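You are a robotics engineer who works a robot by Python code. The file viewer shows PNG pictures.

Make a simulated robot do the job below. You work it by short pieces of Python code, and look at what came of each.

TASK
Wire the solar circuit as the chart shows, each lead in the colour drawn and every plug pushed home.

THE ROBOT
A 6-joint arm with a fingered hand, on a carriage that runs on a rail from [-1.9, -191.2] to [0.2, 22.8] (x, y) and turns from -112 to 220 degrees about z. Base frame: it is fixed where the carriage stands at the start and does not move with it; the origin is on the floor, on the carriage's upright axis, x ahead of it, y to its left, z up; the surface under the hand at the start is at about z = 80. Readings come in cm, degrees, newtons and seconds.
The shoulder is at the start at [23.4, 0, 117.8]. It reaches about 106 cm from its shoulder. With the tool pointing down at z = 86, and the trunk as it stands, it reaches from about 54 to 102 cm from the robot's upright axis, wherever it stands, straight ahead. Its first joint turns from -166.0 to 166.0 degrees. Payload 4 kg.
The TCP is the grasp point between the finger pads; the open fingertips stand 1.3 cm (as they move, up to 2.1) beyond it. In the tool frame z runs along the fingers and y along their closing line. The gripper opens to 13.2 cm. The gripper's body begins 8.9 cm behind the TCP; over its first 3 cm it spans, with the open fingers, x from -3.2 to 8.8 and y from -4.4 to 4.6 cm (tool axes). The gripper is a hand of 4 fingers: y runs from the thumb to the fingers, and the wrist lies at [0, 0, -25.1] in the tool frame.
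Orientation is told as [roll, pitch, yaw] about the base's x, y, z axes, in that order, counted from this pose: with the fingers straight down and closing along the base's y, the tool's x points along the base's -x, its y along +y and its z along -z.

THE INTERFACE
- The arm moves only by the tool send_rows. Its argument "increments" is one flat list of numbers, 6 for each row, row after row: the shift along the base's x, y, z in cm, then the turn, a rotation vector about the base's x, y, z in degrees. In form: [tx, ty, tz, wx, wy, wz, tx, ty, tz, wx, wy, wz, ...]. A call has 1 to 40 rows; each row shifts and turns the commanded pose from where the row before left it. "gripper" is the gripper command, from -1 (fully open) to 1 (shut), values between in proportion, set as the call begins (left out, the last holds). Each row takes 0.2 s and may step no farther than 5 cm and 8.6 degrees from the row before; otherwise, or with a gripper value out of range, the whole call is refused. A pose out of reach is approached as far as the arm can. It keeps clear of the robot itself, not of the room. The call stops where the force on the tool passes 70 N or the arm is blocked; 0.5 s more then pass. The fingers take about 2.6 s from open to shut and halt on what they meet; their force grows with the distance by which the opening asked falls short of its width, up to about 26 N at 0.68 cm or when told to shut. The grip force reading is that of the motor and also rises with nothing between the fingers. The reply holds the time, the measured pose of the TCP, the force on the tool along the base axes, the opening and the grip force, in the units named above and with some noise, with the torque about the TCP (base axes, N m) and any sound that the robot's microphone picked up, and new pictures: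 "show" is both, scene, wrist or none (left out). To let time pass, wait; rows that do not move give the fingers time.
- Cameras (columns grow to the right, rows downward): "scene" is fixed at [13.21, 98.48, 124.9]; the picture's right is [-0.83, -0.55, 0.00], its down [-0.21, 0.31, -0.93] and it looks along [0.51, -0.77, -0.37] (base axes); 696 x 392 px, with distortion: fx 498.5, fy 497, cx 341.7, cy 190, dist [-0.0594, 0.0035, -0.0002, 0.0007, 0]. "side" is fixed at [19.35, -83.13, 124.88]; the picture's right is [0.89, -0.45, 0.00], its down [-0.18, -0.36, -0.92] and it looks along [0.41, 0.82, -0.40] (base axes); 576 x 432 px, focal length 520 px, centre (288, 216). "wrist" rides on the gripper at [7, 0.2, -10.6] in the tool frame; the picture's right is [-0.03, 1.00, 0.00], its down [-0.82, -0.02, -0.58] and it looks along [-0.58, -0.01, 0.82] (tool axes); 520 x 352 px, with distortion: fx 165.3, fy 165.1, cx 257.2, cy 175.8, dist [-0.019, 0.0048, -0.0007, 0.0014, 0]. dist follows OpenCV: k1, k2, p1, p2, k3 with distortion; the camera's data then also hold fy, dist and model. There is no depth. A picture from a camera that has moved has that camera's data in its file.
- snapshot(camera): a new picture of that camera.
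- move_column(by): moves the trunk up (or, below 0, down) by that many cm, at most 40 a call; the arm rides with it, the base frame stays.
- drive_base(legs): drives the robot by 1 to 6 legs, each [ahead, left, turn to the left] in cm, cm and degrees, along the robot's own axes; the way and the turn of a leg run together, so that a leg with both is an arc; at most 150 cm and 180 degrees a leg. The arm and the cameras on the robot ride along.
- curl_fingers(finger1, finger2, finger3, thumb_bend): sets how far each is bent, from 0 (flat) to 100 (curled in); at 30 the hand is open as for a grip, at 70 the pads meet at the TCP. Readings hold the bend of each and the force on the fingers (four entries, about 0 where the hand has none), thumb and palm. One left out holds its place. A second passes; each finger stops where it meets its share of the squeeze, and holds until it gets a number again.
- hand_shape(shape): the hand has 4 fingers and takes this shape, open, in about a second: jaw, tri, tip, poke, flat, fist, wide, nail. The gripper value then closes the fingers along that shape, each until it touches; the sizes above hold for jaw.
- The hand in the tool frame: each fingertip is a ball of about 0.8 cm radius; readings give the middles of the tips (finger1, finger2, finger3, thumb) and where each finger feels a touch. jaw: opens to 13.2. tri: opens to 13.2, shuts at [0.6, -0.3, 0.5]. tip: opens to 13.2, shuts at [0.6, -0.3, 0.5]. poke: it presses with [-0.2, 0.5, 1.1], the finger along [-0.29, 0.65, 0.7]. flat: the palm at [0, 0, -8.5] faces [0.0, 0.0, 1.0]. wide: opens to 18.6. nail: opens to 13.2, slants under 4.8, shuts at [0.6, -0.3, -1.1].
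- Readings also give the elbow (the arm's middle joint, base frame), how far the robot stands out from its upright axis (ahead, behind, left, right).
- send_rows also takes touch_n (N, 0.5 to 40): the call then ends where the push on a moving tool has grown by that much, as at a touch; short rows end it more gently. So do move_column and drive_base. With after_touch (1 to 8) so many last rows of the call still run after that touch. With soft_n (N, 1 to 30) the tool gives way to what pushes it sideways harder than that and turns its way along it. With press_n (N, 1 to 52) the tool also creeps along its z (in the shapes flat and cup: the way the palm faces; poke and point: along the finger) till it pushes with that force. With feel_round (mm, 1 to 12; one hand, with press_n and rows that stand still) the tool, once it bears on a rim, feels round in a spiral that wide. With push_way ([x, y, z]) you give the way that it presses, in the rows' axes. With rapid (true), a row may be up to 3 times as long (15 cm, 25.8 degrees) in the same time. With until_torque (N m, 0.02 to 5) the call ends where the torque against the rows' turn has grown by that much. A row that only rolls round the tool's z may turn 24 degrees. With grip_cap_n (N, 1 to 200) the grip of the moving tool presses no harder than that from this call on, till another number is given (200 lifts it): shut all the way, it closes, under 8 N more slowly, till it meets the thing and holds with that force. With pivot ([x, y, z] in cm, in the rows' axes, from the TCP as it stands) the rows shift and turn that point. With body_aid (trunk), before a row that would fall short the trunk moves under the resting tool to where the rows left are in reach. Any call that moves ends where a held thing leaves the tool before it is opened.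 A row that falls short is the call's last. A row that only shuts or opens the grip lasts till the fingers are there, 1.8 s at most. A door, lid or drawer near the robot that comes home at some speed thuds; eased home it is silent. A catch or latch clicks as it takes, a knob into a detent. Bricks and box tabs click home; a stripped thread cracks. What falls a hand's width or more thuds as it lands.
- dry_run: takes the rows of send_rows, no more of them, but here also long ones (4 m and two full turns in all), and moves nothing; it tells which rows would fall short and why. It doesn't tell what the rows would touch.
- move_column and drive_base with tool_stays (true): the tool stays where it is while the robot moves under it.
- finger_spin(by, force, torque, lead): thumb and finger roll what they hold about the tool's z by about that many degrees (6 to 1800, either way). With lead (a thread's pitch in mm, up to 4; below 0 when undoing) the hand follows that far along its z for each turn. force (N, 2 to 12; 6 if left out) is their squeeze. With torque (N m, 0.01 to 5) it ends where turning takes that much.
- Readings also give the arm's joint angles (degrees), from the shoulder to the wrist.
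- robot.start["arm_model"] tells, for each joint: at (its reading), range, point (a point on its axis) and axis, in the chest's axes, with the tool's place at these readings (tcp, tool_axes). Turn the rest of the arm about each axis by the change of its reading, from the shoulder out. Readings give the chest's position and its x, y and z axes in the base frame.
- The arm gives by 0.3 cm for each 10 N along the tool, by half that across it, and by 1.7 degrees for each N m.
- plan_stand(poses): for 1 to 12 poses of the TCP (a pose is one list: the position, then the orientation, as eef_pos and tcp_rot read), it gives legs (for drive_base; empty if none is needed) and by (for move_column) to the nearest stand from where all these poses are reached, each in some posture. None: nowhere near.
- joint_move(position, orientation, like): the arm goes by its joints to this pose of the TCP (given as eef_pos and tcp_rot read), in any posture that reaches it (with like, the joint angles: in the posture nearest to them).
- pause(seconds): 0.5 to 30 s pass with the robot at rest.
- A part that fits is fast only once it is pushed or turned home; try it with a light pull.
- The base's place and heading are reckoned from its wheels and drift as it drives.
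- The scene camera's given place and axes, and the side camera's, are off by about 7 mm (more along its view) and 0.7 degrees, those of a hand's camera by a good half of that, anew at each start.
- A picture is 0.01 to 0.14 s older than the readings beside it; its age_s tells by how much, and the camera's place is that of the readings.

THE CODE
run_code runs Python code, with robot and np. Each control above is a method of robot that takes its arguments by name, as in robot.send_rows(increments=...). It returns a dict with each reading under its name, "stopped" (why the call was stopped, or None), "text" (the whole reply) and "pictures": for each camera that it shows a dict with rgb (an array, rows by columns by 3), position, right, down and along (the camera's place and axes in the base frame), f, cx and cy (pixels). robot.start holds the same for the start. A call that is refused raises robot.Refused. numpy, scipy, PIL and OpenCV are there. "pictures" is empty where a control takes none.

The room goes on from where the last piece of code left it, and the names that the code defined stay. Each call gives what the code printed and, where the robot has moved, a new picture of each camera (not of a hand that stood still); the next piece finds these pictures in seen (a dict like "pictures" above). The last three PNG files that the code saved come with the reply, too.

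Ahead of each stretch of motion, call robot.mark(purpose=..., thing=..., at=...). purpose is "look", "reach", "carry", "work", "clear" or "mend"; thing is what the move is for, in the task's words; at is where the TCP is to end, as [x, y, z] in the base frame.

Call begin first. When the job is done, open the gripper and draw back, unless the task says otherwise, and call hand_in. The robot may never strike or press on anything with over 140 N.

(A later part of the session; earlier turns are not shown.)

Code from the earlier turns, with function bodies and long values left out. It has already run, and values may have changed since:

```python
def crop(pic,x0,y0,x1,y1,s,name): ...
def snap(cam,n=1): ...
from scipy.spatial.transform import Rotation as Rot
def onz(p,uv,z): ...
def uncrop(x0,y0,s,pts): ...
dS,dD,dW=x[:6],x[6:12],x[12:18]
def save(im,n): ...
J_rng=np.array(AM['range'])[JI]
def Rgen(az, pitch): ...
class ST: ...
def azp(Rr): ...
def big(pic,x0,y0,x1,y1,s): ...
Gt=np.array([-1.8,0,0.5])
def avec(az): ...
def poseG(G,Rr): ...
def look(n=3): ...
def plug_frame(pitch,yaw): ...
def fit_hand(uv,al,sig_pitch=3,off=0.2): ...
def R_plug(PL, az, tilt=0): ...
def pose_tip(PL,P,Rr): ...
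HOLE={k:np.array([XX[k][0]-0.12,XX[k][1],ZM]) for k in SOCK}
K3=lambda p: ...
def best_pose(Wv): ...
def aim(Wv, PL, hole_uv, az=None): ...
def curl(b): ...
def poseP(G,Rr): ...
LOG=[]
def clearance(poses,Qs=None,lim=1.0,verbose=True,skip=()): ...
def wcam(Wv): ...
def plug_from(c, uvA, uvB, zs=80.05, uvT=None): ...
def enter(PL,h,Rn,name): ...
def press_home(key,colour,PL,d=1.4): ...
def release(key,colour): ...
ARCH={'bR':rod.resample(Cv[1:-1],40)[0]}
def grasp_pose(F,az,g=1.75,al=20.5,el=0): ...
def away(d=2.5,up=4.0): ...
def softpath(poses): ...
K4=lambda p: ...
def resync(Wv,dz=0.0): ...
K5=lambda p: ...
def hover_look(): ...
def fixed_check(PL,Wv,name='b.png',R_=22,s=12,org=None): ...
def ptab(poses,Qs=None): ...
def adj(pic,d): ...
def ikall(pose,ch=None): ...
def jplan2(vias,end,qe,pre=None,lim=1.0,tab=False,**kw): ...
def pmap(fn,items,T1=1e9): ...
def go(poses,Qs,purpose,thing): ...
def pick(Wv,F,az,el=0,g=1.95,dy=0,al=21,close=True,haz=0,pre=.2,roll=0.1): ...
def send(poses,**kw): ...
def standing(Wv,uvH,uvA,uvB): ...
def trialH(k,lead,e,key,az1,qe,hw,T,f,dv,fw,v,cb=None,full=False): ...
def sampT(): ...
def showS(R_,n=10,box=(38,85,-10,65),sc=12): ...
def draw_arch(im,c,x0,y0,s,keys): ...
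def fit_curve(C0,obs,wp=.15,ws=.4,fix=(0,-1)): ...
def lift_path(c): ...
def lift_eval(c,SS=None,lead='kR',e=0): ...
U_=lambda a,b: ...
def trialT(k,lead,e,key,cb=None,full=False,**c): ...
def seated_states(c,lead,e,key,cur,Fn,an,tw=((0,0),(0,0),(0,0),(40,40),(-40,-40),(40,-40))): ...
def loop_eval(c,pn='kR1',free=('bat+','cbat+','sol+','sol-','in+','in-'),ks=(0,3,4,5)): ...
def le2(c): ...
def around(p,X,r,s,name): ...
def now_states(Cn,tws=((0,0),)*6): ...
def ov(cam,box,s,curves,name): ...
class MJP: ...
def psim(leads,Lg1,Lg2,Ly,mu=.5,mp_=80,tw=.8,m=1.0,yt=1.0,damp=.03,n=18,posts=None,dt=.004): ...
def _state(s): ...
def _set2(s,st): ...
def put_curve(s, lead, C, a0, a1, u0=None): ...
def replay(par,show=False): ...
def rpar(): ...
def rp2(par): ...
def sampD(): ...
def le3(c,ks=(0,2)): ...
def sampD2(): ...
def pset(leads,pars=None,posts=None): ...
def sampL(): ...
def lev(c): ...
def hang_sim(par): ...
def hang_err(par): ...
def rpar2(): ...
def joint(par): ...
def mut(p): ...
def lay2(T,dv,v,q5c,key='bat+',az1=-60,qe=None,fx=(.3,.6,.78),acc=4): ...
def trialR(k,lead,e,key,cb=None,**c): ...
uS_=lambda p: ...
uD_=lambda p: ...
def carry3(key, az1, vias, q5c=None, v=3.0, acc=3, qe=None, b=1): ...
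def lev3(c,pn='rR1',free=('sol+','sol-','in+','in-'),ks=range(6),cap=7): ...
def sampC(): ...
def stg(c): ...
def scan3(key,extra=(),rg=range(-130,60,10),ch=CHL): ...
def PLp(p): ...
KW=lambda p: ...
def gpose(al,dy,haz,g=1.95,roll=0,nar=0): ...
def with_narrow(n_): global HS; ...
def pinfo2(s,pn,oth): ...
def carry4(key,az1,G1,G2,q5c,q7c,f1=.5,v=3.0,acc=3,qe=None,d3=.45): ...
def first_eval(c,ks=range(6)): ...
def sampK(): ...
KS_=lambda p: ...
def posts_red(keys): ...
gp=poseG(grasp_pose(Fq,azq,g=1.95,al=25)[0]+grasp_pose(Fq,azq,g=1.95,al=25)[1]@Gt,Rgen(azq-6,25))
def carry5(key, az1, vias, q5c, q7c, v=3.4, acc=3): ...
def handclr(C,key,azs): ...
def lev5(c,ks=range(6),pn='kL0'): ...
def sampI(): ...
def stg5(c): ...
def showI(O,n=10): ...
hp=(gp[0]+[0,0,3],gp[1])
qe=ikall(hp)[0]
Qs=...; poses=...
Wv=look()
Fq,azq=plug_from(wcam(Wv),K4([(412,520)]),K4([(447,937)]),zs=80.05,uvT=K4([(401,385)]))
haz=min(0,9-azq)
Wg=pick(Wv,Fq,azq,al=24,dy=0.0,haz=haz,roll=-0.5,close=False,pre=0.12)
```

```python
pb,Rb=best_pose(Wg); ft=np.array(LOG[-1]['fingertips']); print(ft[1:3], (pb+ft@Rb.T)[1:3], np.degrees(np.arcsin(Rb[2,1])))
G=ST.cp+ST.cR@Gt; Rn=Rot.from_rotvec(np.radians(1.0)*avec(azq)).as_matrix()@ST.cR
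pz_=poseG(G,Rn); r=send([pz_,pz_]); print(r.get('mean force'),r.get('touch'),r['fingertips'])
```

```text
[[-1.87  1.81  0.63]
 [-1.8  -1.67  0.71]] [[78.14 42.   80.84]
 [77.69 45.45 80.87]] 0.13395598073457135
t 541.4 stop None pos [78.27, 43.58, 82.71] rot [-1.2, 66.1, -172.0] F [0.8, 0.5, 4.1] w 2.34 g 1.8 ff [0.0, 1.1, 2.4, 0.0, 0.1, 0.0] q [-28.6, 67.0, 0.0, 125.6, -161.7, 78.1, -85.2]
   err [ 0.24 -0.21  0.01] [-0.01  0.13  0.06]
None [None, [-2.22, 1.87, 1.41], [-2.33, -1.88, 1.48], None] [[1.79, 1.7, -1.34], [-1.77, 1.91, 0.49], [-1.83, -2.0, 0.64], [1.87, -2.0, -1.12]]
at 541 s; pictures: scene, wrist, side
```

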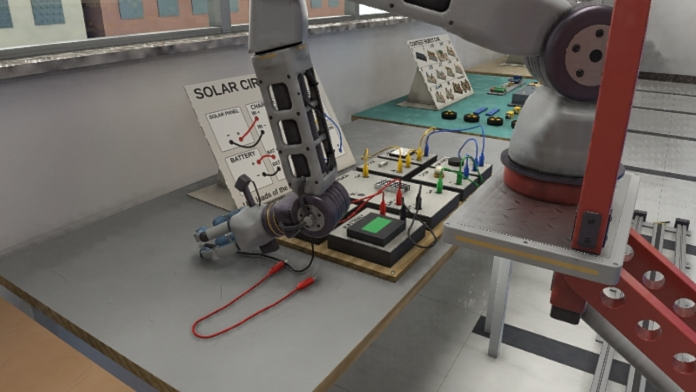

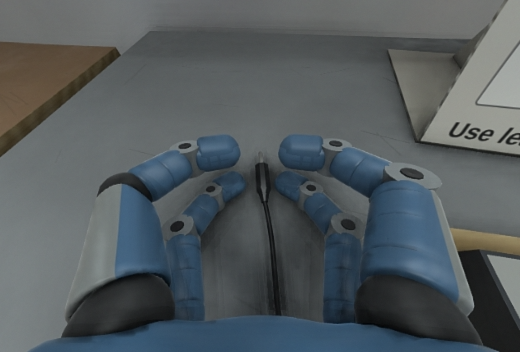

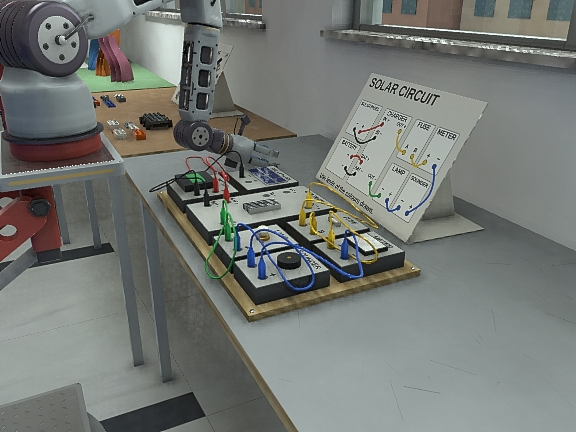

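```python
Wa=look(2); resync(Wa,-0.08); curl(75); Wg=look(2); save(np.hstack([big(w,225,135,305,225,9) for w in (Wa,Wg)]),'a.png')
```

```text
curl 75 bend [70.0, 67.0, 70.0, 52.0] ff [0.0, 5.6, 3.3, 0.1, 0.1, 0.0] F [0.01, -0.36, 2.63] [[1.79, 1.7, -1.34], [-1.82, 1.45, 0.34], [-1.76, -1.03, 0.35], [1.87, -2.0, -1.12]] [None, [-2.07, 0.92, 0.83], [-1.94, -0.37, 0.36], None] None
at 543 s; pictures: scene, wrist, side, a.png
```

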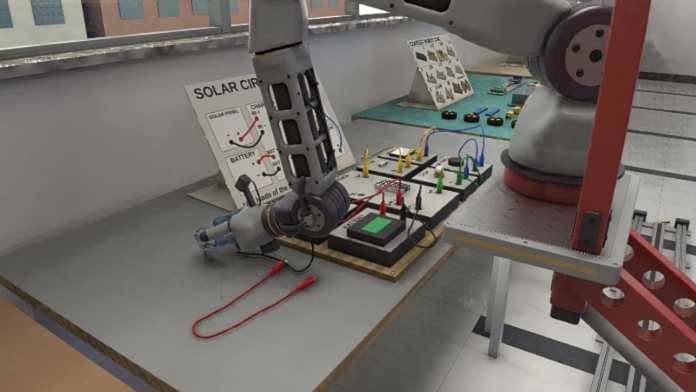

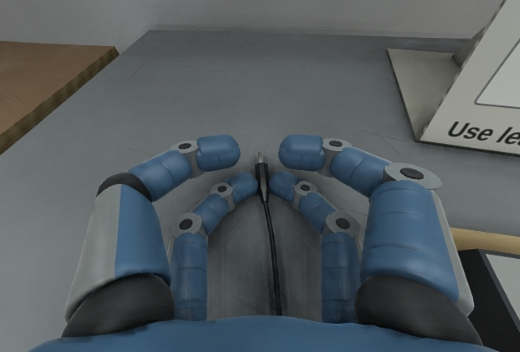

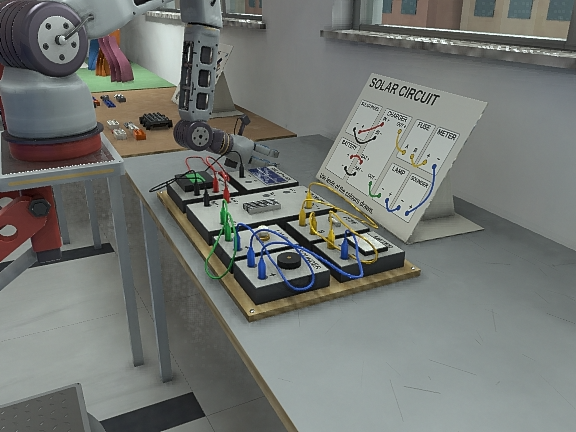

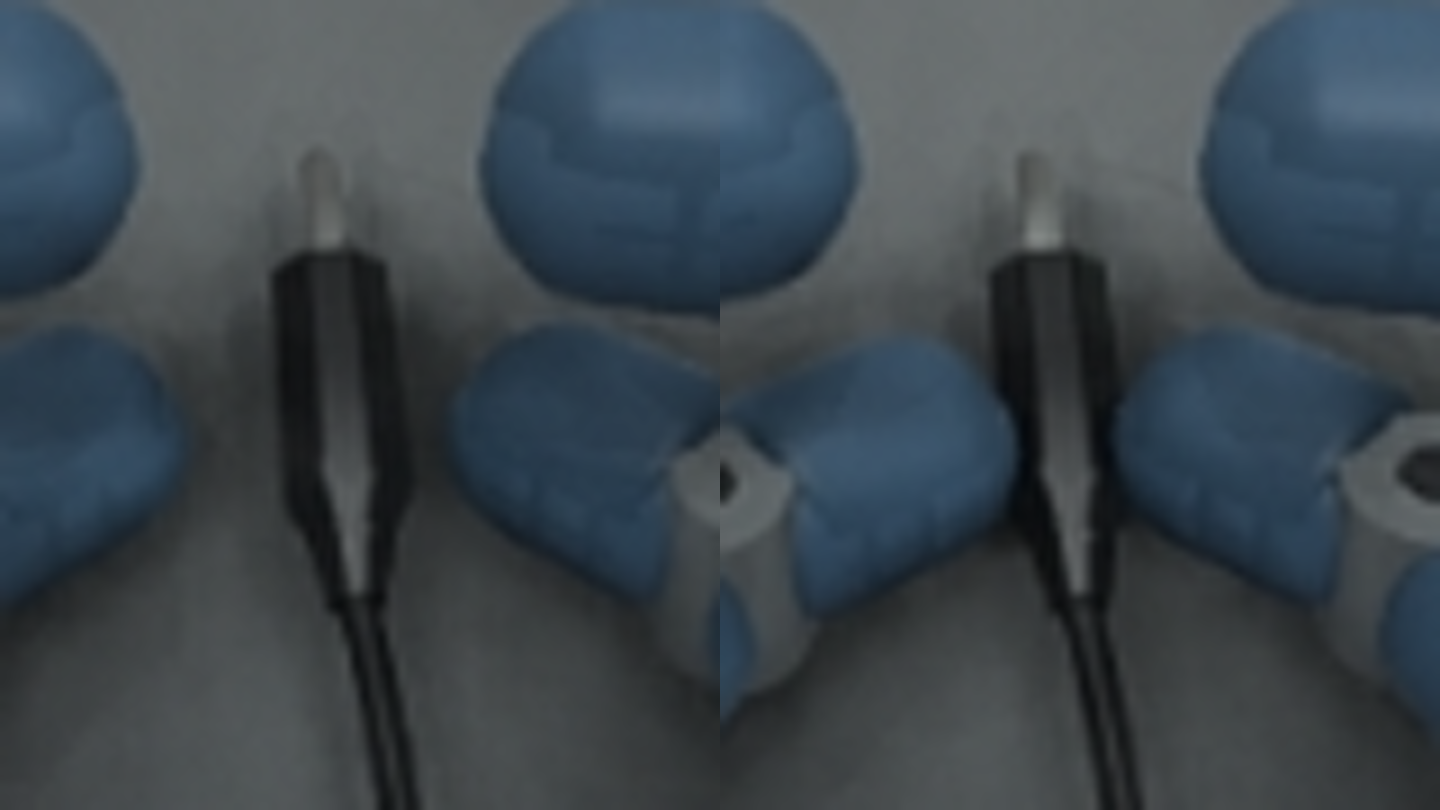

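```python
PLg=fit_hand(K5([(1034,150),(1047,250),(np.nan,np.nan),(1082,602)]),24)
a,u=plug_frame(27,-5); PL=dict(F=PLg['F']+[.06,0,0],a=a,u=u); PL['tip']=PL['F']+1.6*a
q_now=np.array(ST.q,float); del ARCH['own']
QE={a_:ikall(pose_tip(PL,HOLE['in-']+[0,0,1],R_plug(PL,a_)))[1] for a_ in (-104,)}
C_=[dict(key='in-',az1=-104,vias=v,q5c=-126,q7c=-68) for v in (
 [([73,38,92.5],45),([68,25,97],12),([64.5,19,96.5],-12)],
 [([70,38,94],45),([62,25,98],12),([61,18,97],-12)],
 [([68,38,95],45),([58,24,99],12),([58,17,98],-12)],
 [([74,33,94],45),([67,15,97],12),([64,11,96],-12)],
 [([72,34,95],45),([60,14,98],12),([60,11,97],-12)],
 [([76,32,93],45),([72,20,96],12),([67,15,96],-12)])]
OI=pmap(lev5,C_); OI.sort(key=lambda a:-a[1][0]); showI(OI)
```

```text
F [-1.2  -0.01  2.32] pitch 23.2 yaw -3.8 g 2.00 tip [-0.57 -0.11  3.79] res [-0.01  0.31 -0.   -0.5   0.01  0.28  0.15 -0.26]
-104 [[73, 38, 92.5], [68, 25, 97], [64.5, 19, 96.5]] -126 -68 8.1 21 
      [[3.0, 5.6, 11.2, 1.5], [3.0, 5.2, 8.9, 1.2], [2.8, 5.5, 11.0, 1.5], [3.4, 5.6, 11.8, 1.4], [0.6, 3.6, 5.9, -0.7], [3.7, 4.2, 10.2, -0.0]] [[51, 17, 89], [55, 19, 100], [51, 18, 93], [50, 19, 92], [64, 23, 103], [74, 25, 84]]
-104 [[74, 33, 94], [67, 15, 97], [64, 11, 96]] -126 -68 8.0 21 
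      [[3.7, 3.7, 11.8, -0.1], [3.0, 5.2, 9.0, 1.2], [2.8, 5.5, 10.9, 1.5], [3.7, 3.3, 12.0, 0.3], [0.6, 3.6, 5.9, -0.7], [4.2, 4.5, 10.0, 0.7]] [[76, 26, 90], [55, 19, 100], [51, 18, 93], [76, 25, 87], [64, 23, 103], [74, 25, 84]]
-104 [[76, 32, 93], [72, 20, 96], [67, 15, 96]] -126 -68 8.0 21 
      [[3.7, 3.7, 11.7, -0.1], [3.0, 5.2, 8.9, 1.2], [2.8, 5.5, 11.0, 1.5], [3.8, 3.3, 12.0, 0.4], [0.6, 3.6, 5.9, -0.7], [4.3, 4.5, 10.1, 0.3]] [[76, 26, 90], [55, 19, 100], [51, 18, 93], [76, 25, 87], [64, 23, 103], [74, 25, 84]]
at 543 s; pictures: a.png
```

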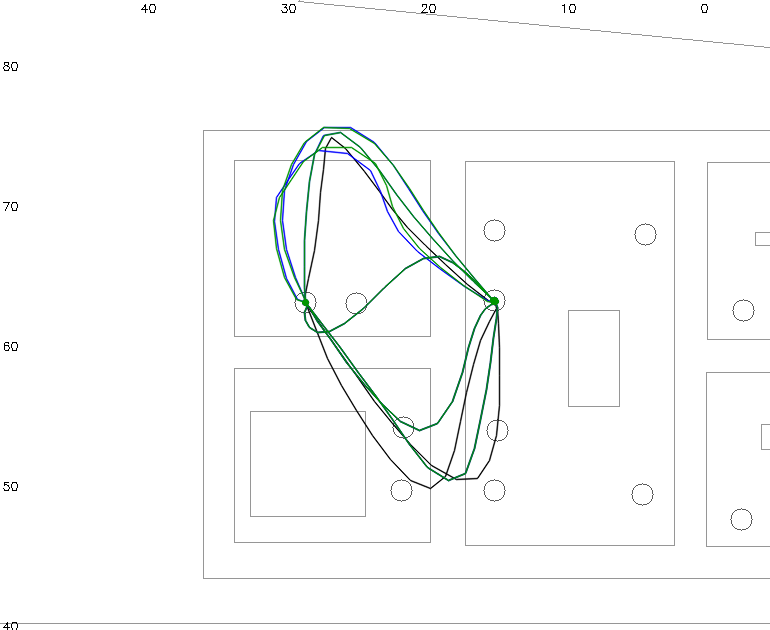

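```python
ps,Qs=carry5(**OI[0][0]); ptab(ps,Qs); w=clearance(ps[1:],Qs[1:],1.5); softpath(ps); print(np.minimum(Qs-J_rng[:,0],J_rng[:,1]-Qs).min(0).round(0))
POSES_K4=[(ST.cp.copy(),ST.cR.copy())]+list(ps)
if all(v[0]>1.0 for v in w.values()):
    r=go(ps,Qs,'carry','black plug to charger IN-')
    Wh=hover_look(); crop(ST.S,260,120,440,255,6,'b.png'); crop(Wh,0,0,520,352,2.2,'c.png')
```

```text
0 [77.98 43.27 82.03] [ 8. 24.] roll -1 [ -29.   65.  127. -161.   77.  -85.]
1 [77.59 42.85 84.04] [ 6. 26.] roll -2 [ -29.   61.  129. -159.   73.  -84.]
2 [76.54 41.59 86.41] [ 1. 30.] roll -4 [ -29.   55.  132. -155.   66.  -82.]
3 [75.3  40.15 88.68] [-5. 35.] roll -6 [ -29.   49.  135. -151.   58.  -80.]
4 [74.13 38.69 90.88] [-12.  39.] roll -9 [ -29.   43.  137. -147.   51.  -78.]
5 [73.03 36.93 92.47] [-19.  44.] roll -12 [ -27.   38.  138. -143.   44.  -76.]
6 [72.13 34.69 93.42] [-27.  48.] roll -14 [ -25.   34.  139. -140.   38.  -75.]
7 [71.21 32.52 94.19] [-35.  53.] roll -16 [ -21.   31.  140. -137.   32.  -73.]
8 [70.32 30.42 94.88] [-43.  58.] roll -18 [ -18.   29.  140. -134.   27.  -72.]
9 [69.51 28.35 95.52] [-51.  63.] roll -19 [ -14.   26.  141. -131.   22.  -71.]
10 [68.71 26.44 96.15] [-60.  68.] roll -20 [ -10.   24.  141. -129.   17.  -69.]
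11 [67.84 24.61 96.55] [-68.  75.] roll -20 [  -6.   23.  141. -127.   11.  -68.]
12 [66.8  22.64 96.37] [-75.  82.] roll -18 [   0.   22.  140. -126.    4.  -68.]
13 [65.74 20.86 96.21] [-82.  89.] roll -16 [   6.   22.  140. -126.   -4.  -68.]
14 [64.99 19.5  96.09] [-87.  95.] roll -14 [  11.   23.  139. -126.  -10.  -67.]
15 [64.77 18.42 95.32] [-92. 101.] roll -11 [  16.   25.  136. -128.  -16.  -65.]
16 [64.72 17.41 94.12] [-96. 106.] roll -7 [  20.   29.  133. -130.  -22.  -62.]
17 [64.5  16.31 92.88] [-99. 110.] roll -3 [  23.   33.  130. -132.  -28.  -59.]
18 [64.04 15.1  91.39] [-102.  115.] roll 2 [  27.   37.  127. -134.  -33.  -57.]
19 [63.75 14.51 89.66] [-104.  117.] roll 4 [  29.   41.  125. -134.  -35.  -57.]
20 [63.65 14.38 88.7 ] [-104.  117.] roll 5 [  29.   42.  124. -133.  -35.  -58.]
close: []
soft [6, 7, 10, 11, 11, 11, 11, 11, 11, 11, 11, 11, 10, 9, 9, 8, 7, 6, 6, 4, 4]
[135.  51.   6.   2.  37.  87.]
dry: every row is in reach
fingertips at the last pose, as now bent (base frame): [[60.9, 10.8, 88.7], [62.3, 14.6, 88.8], [64.6, 14.0, 88.7], [64.6, 10.0, 88.2]]
t 547.4 stop None pos [63.24, 12.51, 88.2] rot [5.4, -27.2, 73.4] F [0.0, -0.4, -0.1] w 2.33 g 2.8 ff [0.0, 3.1, 3.1, 0.0, 0.0, 0.1] q [29.6, 42.6, 0.0, 124.2, -132.6, -35.1, -58.4]
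   err [ 0.07 -0.1  -0.13] [ 0.25 -0.27 -0.15]
at 547 s; pictures: scene, wrist, side, a.png, b.png, c.png
```

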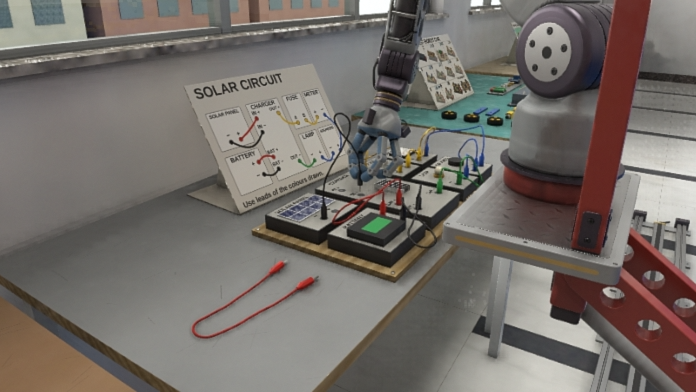

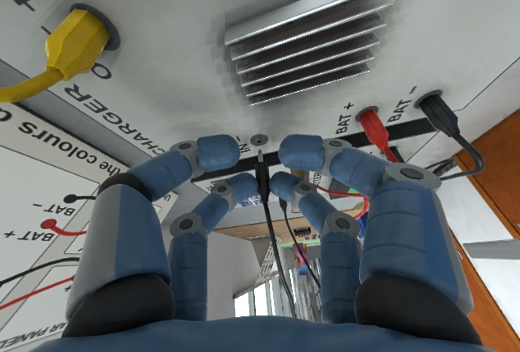

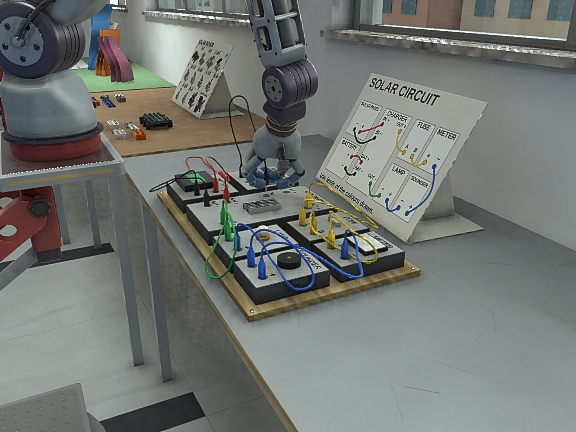

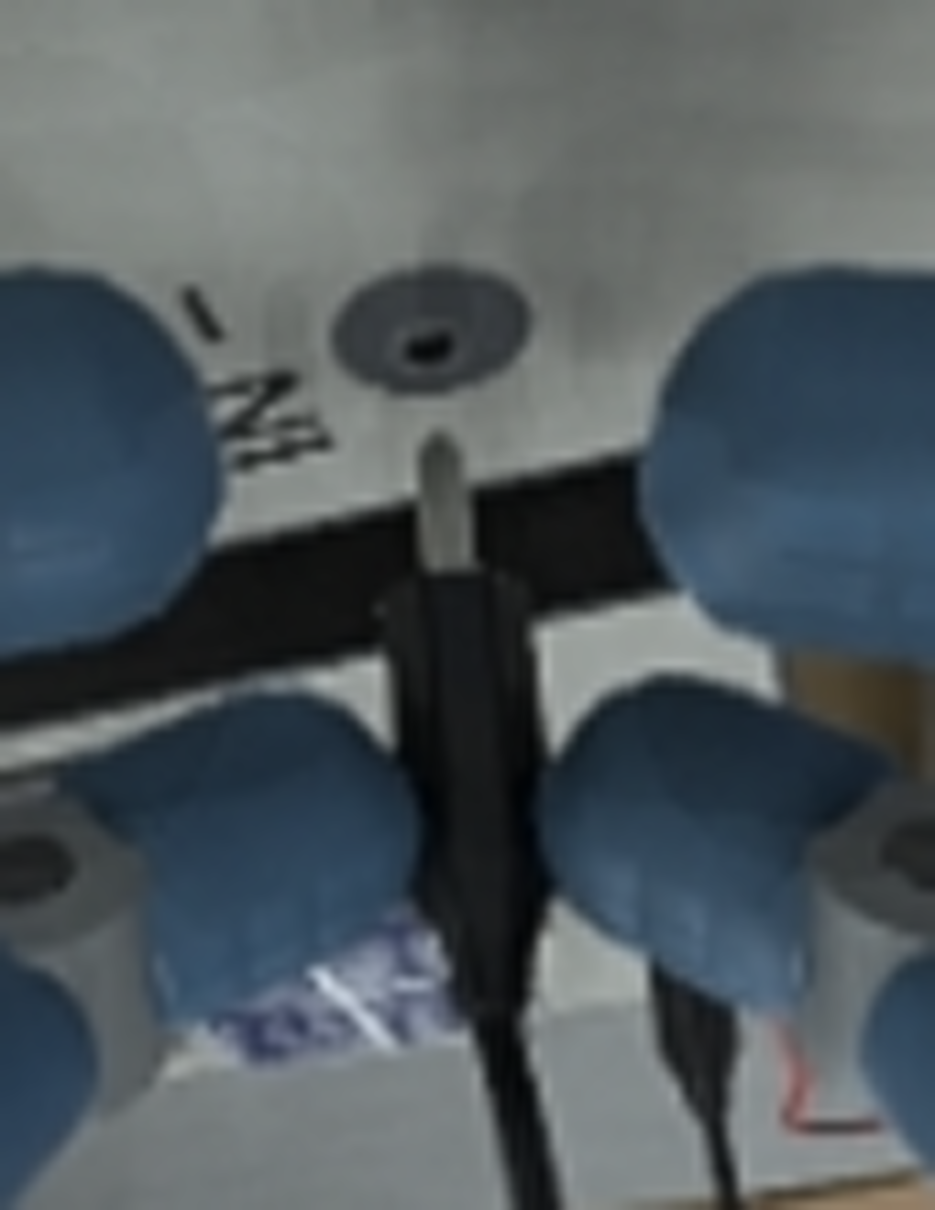

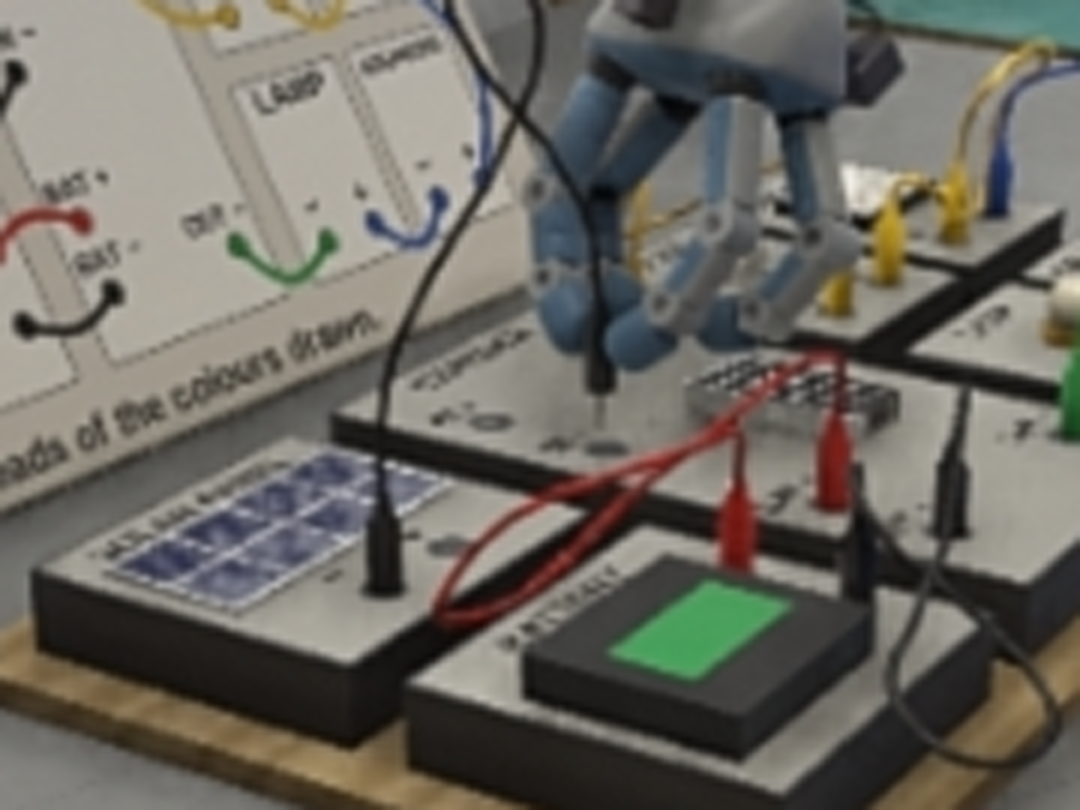

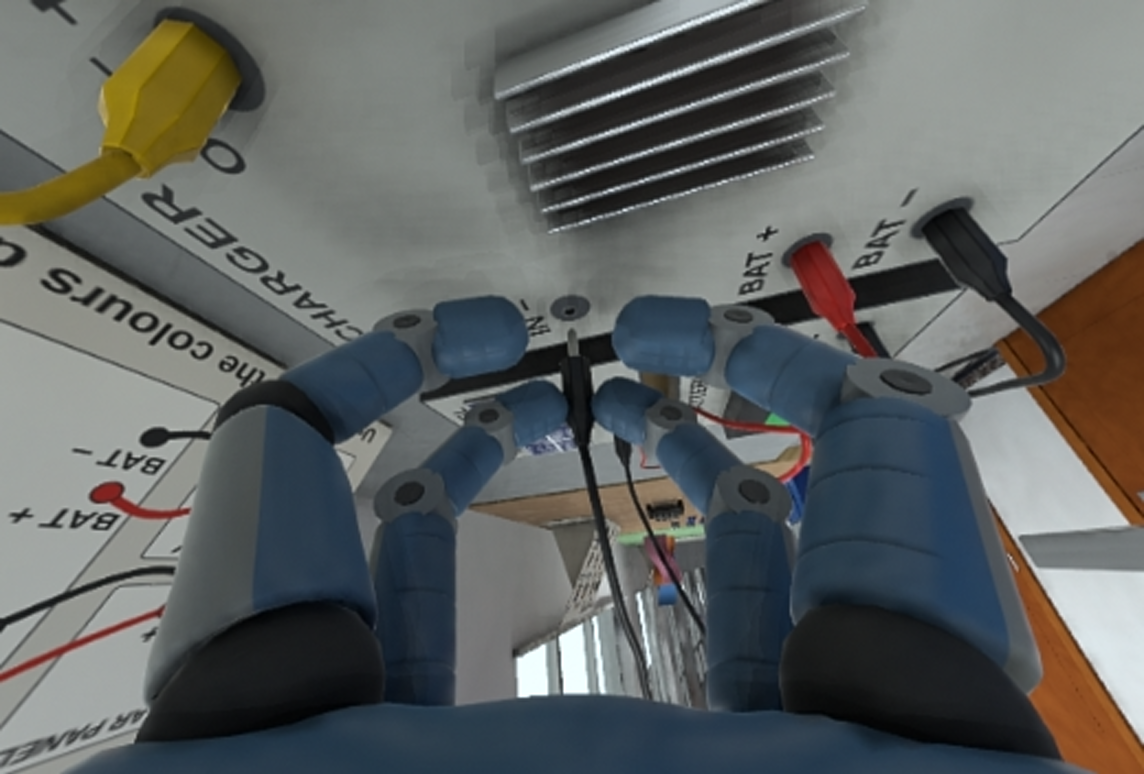

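```python
PL=fit_hand(K3([(438,428),(451,570),(np.nan,np.nan),(492,1015)]),26); print(PL)
fixed_check(PL,Wh)
h,Rn=aim(Wh,PL,K3([(430,347)])); print(azp(Rn)); 
hs=onz(wcam(Wh),uncrop(0,0,2.2,[(549,231),(812,158)]),85.2); print('heatsink edge',hs)
clearance([pose_tip(PL,h-[0,0,1.3],Rn)],lim=1.2)
Rl=Rgen(azp(Rn)[0],112); clearance([poseP([h[0],h[1],h[2]+2.6],Rl)],lim=1.5)
```

```text
F [-1.02 -0.03  2.28] pitch 28.5 yaw -3.5 g 2.02 tip [-0.26 -0.13  3.68] res [-0.34  0.88  0.37 -1.04 -0.12  0.46  0.17  0.82]
{'F': array([-1.02, -0.03,  2.28]), 'a': array([ 0.48, -0.06,  0.88]), 'u': array([ 0.88,  0.  , -0.48]), 'tip': array([-0.26, -0.13,  3.68])}
hole [63.47 14.5  84.3 ] tip [63.5  14.51 85.17] d [-0.03 -0.01 -0.87] axis [-0.03 -0.01 -1.  ] zoff -0.17
(np.float64(-103.91655149501038), np.float64(118.15629140167263))
heatsink edge [[62.85  9.44 85.2 ]
 [55.97  9.59 85.2 ]]
close: [(('idle', 'box9'), (1.01, 0)), (('idle', 'box3'), (1.15, 0))]
close: []
at 547 s; pictures: b.png
```

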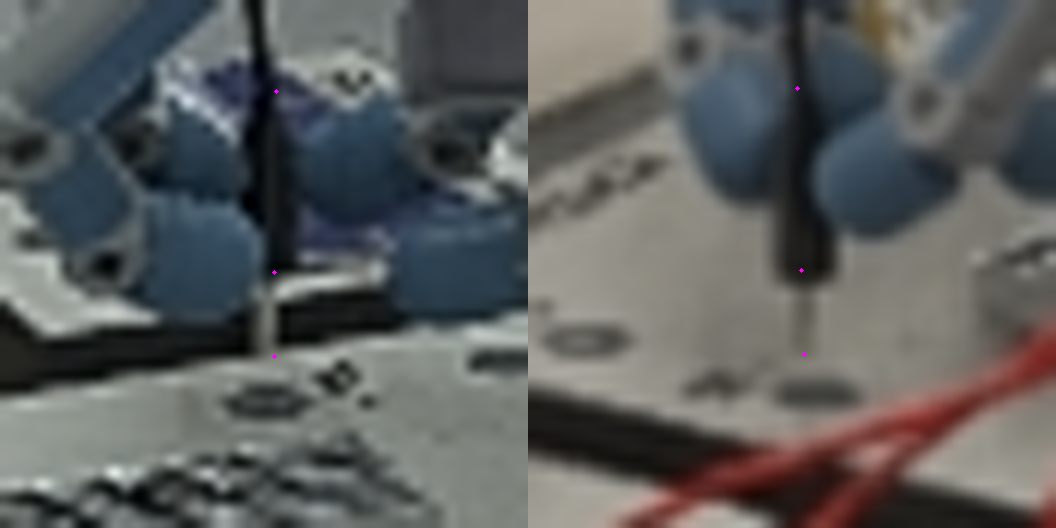

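```python
ok=enter(PL,h,Rn,'black plug into charger IN-'); print(ok)
Wv=look(); crop(Wv,220,110,305,220,11,'a.png')
```

```text
t 549.0 stop None pos [62.98, 12.39, 86.81] rot [3.9, -28.0, 74.1] F [0.5, -0.3, 1.1] w 2.33 g 3.5 ff [0.0, 3.3, 3.5, 0.0, 0.0, 0.0] q [30.3, 44.3, 0.0, 124.7, -128.1, -33.8, -64.4]
   err [-0.07 -0.17 -0.06] [-0.1  -0.17 -0.15]
depth 0.61
t 550.0 stop None pos [63.04, 12.41, 86.06] rot [3.7, -28.1, 74.1] F [0.9, -0.8, 2.5] w 2.33 g 3.5 ff [0.1, 3.2, 3.7, 0.1, 0.0, 0.0] q [30.4, 45.3, 0.0, 124.4, -127.3, -33.5, -65.5]
   err [-0.01 -0.15 -0.06] [-0.05 -0.37 -0.24]
   mean [0.13, 0.01, 2.56] tip [63.47 14.33 82.93] [None, [-1.89, 0.82, 0.41], [-1.86, -0.45, 0.4], None] [[-1.82, 1.45, 0.34], [-1.87, -0.95, 0.31]] [] []
depth 1.36 [0.1, 3.2, 3.7, 0.1, 0.0, 0.0]
True
at 550 s; pictures: scene, wrist, side, a.png
```

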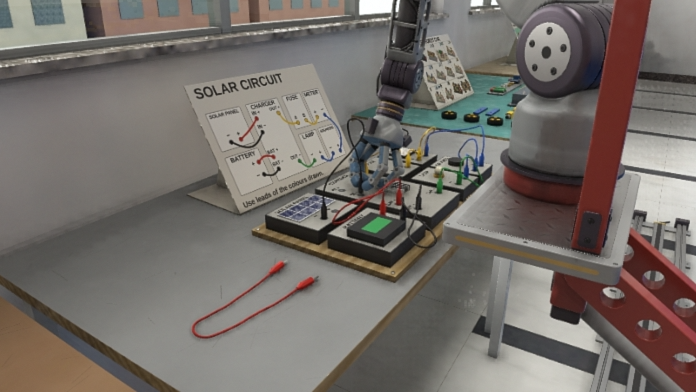

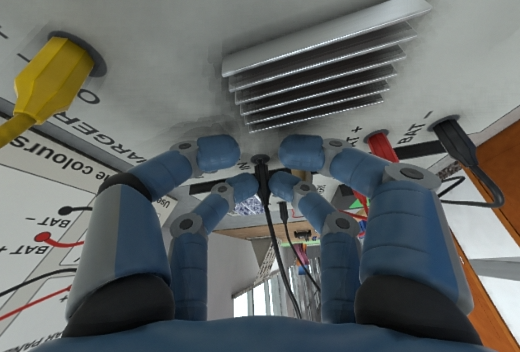

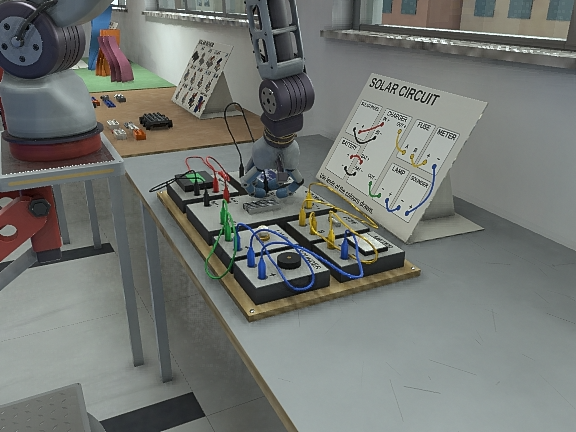

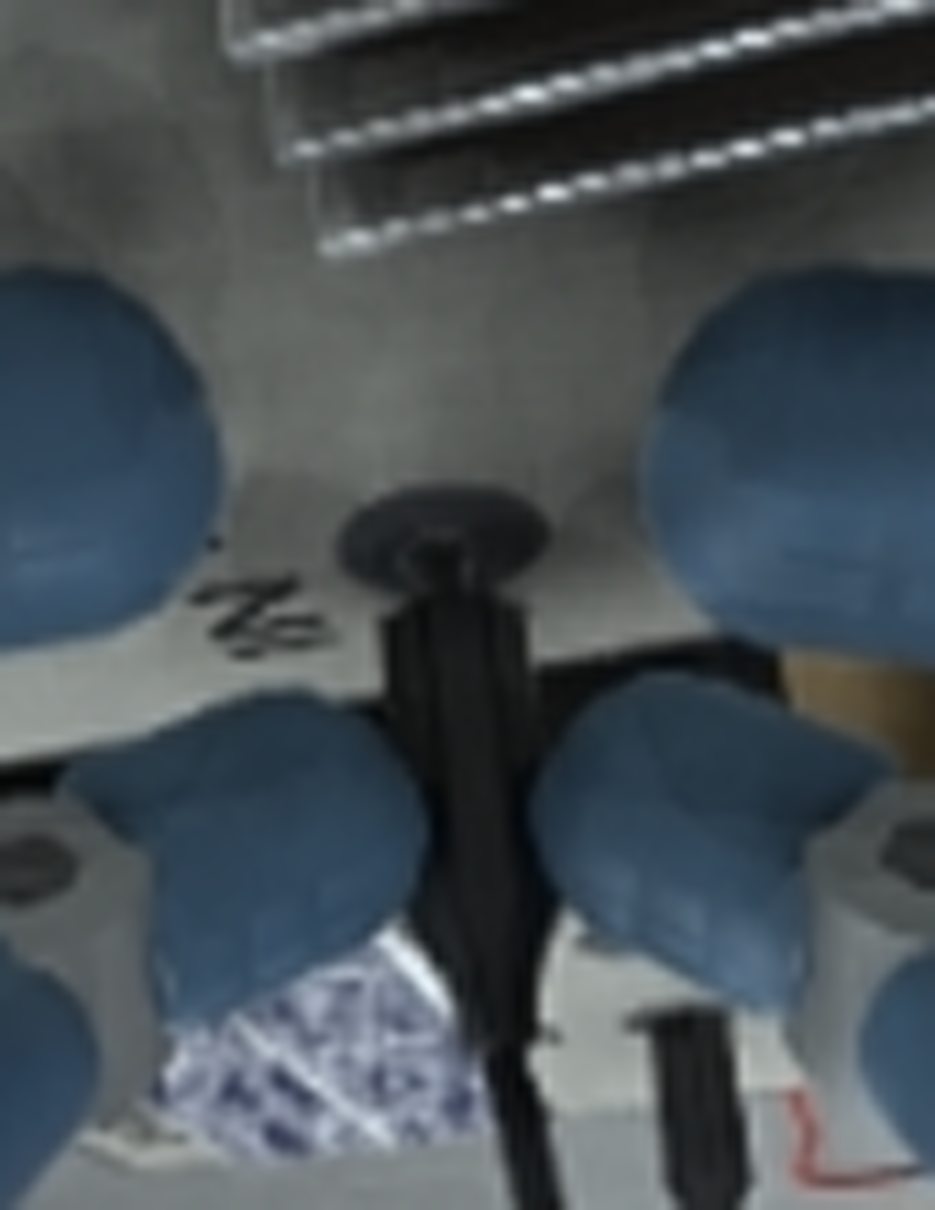

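```python
standing(Wv,K3([(440,555)])[0],K3([(453,592)])[0],K3([(500,1047)])[0])
heard,r=press_home('charger IN-','black',PL,d=1.5); print('HEARD',heard)
```

```text
bore [63.45 14.27 84.18] gap 0.71 lean fwd 2.8 side 1.4 taper end [63.31 14.1  88.29] res [-0.41  0.05  0.06 -0.01]
curl 64.5 bend [70.0, 63.0, 63.0, 52.0] ff [0.1, 0.0, 0.1, 0.0, 0.0, 0.0] F [0.17, -0.19, 1.22] [[1.79, 1.7, -1.34], [-1.82, 1.86, 0.5], [-1.81, -1.96, 0.46], [1.87, -2.0, -1.12]] None None
t 552.0 stop None pos [62.88, 12.55, 87.61] rot [-0.2, -22.1, 76.2] F [-0.1, 0.1, 0.5] w 2.34 g 0.0 ff [0.0, 0.0, 0.0, 0.0, 0.0, 0.0] q [27.7, 40.6, 0.0, 128.9, -124.2, -26.4, -67.3]
   err [-0.13 -0.15 -0.12] [ 0.05 -0.2   0.04]
curl 71 bend [70.0, 69.0, 69.0, 95.0] ff [0.1, 7.2, 7.9, 0.0, 0.1, 0.1] F [0.0, -0.04, 0.86] [[1.79, 1.7, -1.34], [-1.78, 0.91, 0.64], [-1.77, -0.94, 0.64], [1.87, -2.0, -1.12]] [None, [-1.81, 0.4, 0.7], [-1.81, -0.46, 0.78], None] None
   HEARD snap
t 554.6 stop None pos [63.06, 12.59, 86.64] rot [-0.2, -22.9, 76.1] F [-0.7, 0.9, 18.2] w 2.3 g 14.0 ff [0.0, 14.1, 12.8, 0.0, 0.1, 0.0] q [28.0, 42.3, 0.0, 128.3, -122.1, -26.6, -69.7]
   err [ 0.05 -0.11  0.41] [ 0.83 -0.4  -0.06]
   mean [-0.51, 0.52, 18.22] tip [63.6  14.18 83.35] [None, [-1.82, 0.53, 0.57], [-1.84, -0.51, 0.57], None] [[-1.86, 1.0, 0.49], [-1.84, -1.01, 0.42]] ['heard'] []
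HEARD ['snap']
at 555 s; pictures: scene, wrist, side, a.png
```

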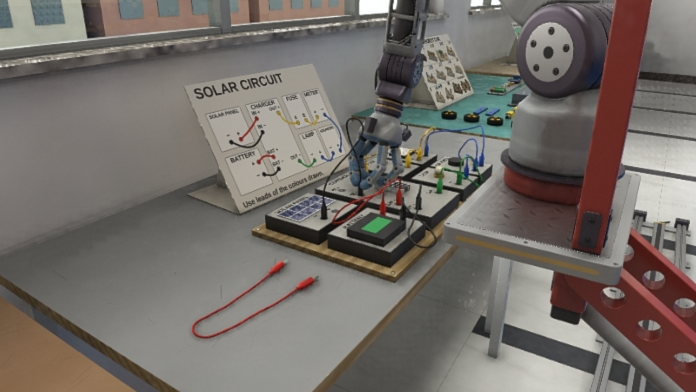

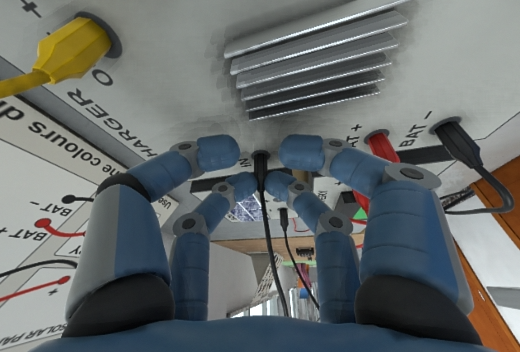

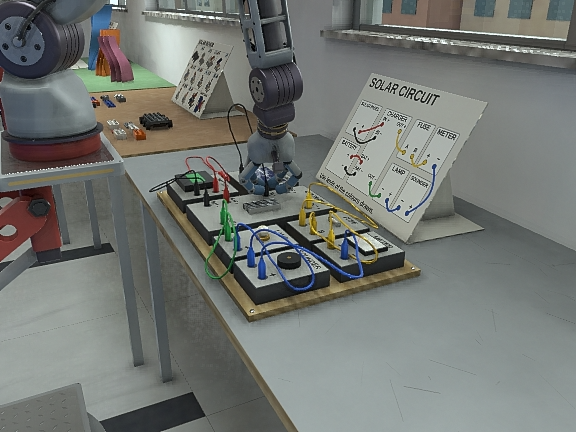

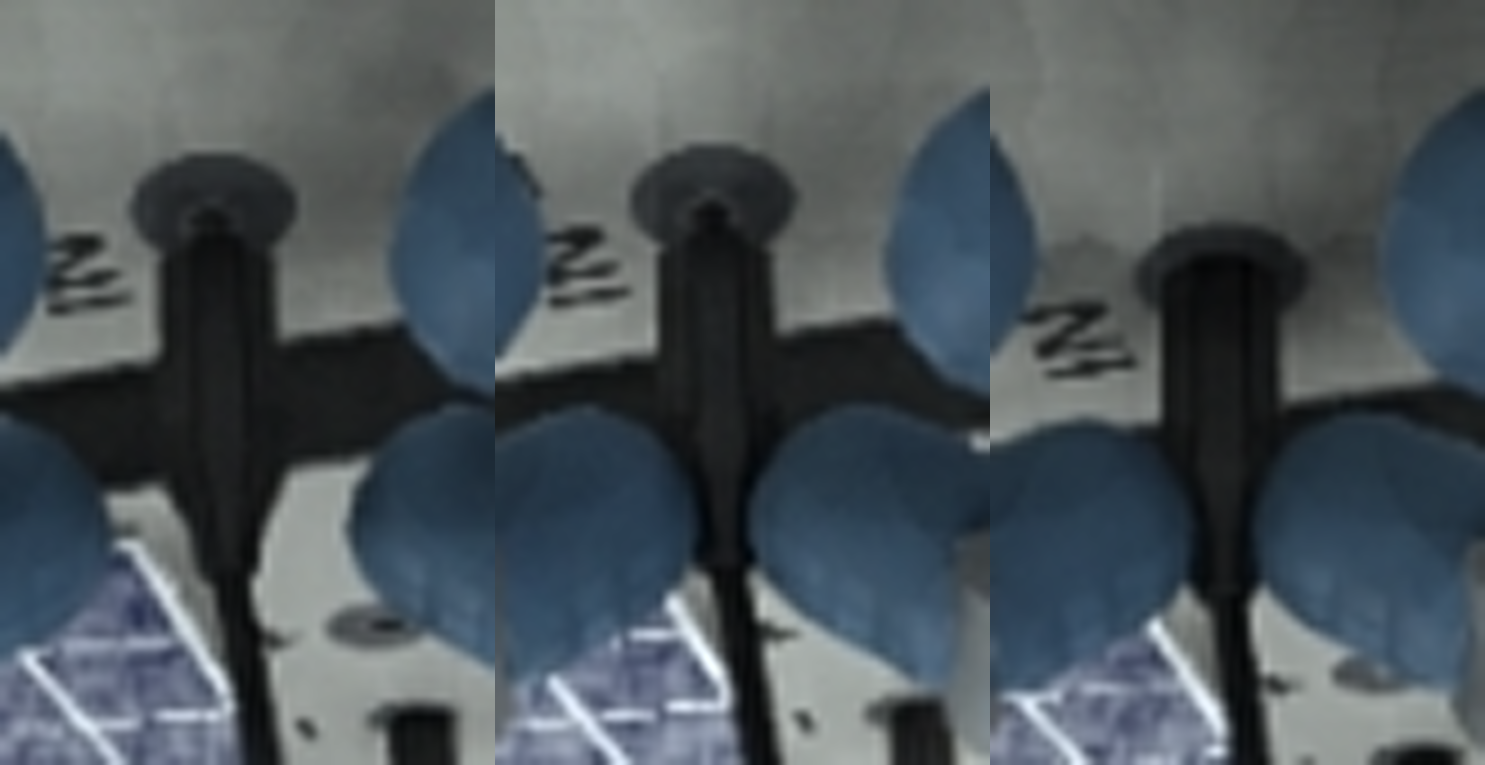

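```python
HOLE['in-'][:2]=[63.47,14.4]
Wv=release('in-','black')
S_=adj(snap('scene',3),dS); D_=adj(snap('side',3),dD)
crop(S_,305,105,395,225,9,'a.png'); crop(D_,205,90,295,205,9,'b.png'); crop(S_,180,250,330,345,8,'c.png')
```

```text
t 555.5 stop None pos [63.02, 12.58, 87.22] rot [-0.2, -22.2, 76.1] F [0.1, -0.9, -0.2] w 2.32 g 3.9 ff [0.0, 3.7, 3.8, 0.1, 0.1, 0.0] q [27.6, 41.3, 0.0, 128.6, -123.6, -26.3, -67.7]
   err [ 0.01 -0.12 -0.11] [ 0.15 -0.23 -0.06]
curl 64 bend [70.0, 64.0, 64.0, 51.0] ff [0.1, 0.0, 0.0, 0.1, 0.1, 0.0] F [-0.03, -0.17, 0.11] [[1.79, 1.7, -1.34], [-1.8, 1.74, 0.48], [-1.74, -1.84, 0.46], [1.87, -2.0, -1.12]] None None
at 557 s; pictures: scene, wrist, side, a.png, b.png, c.png
```

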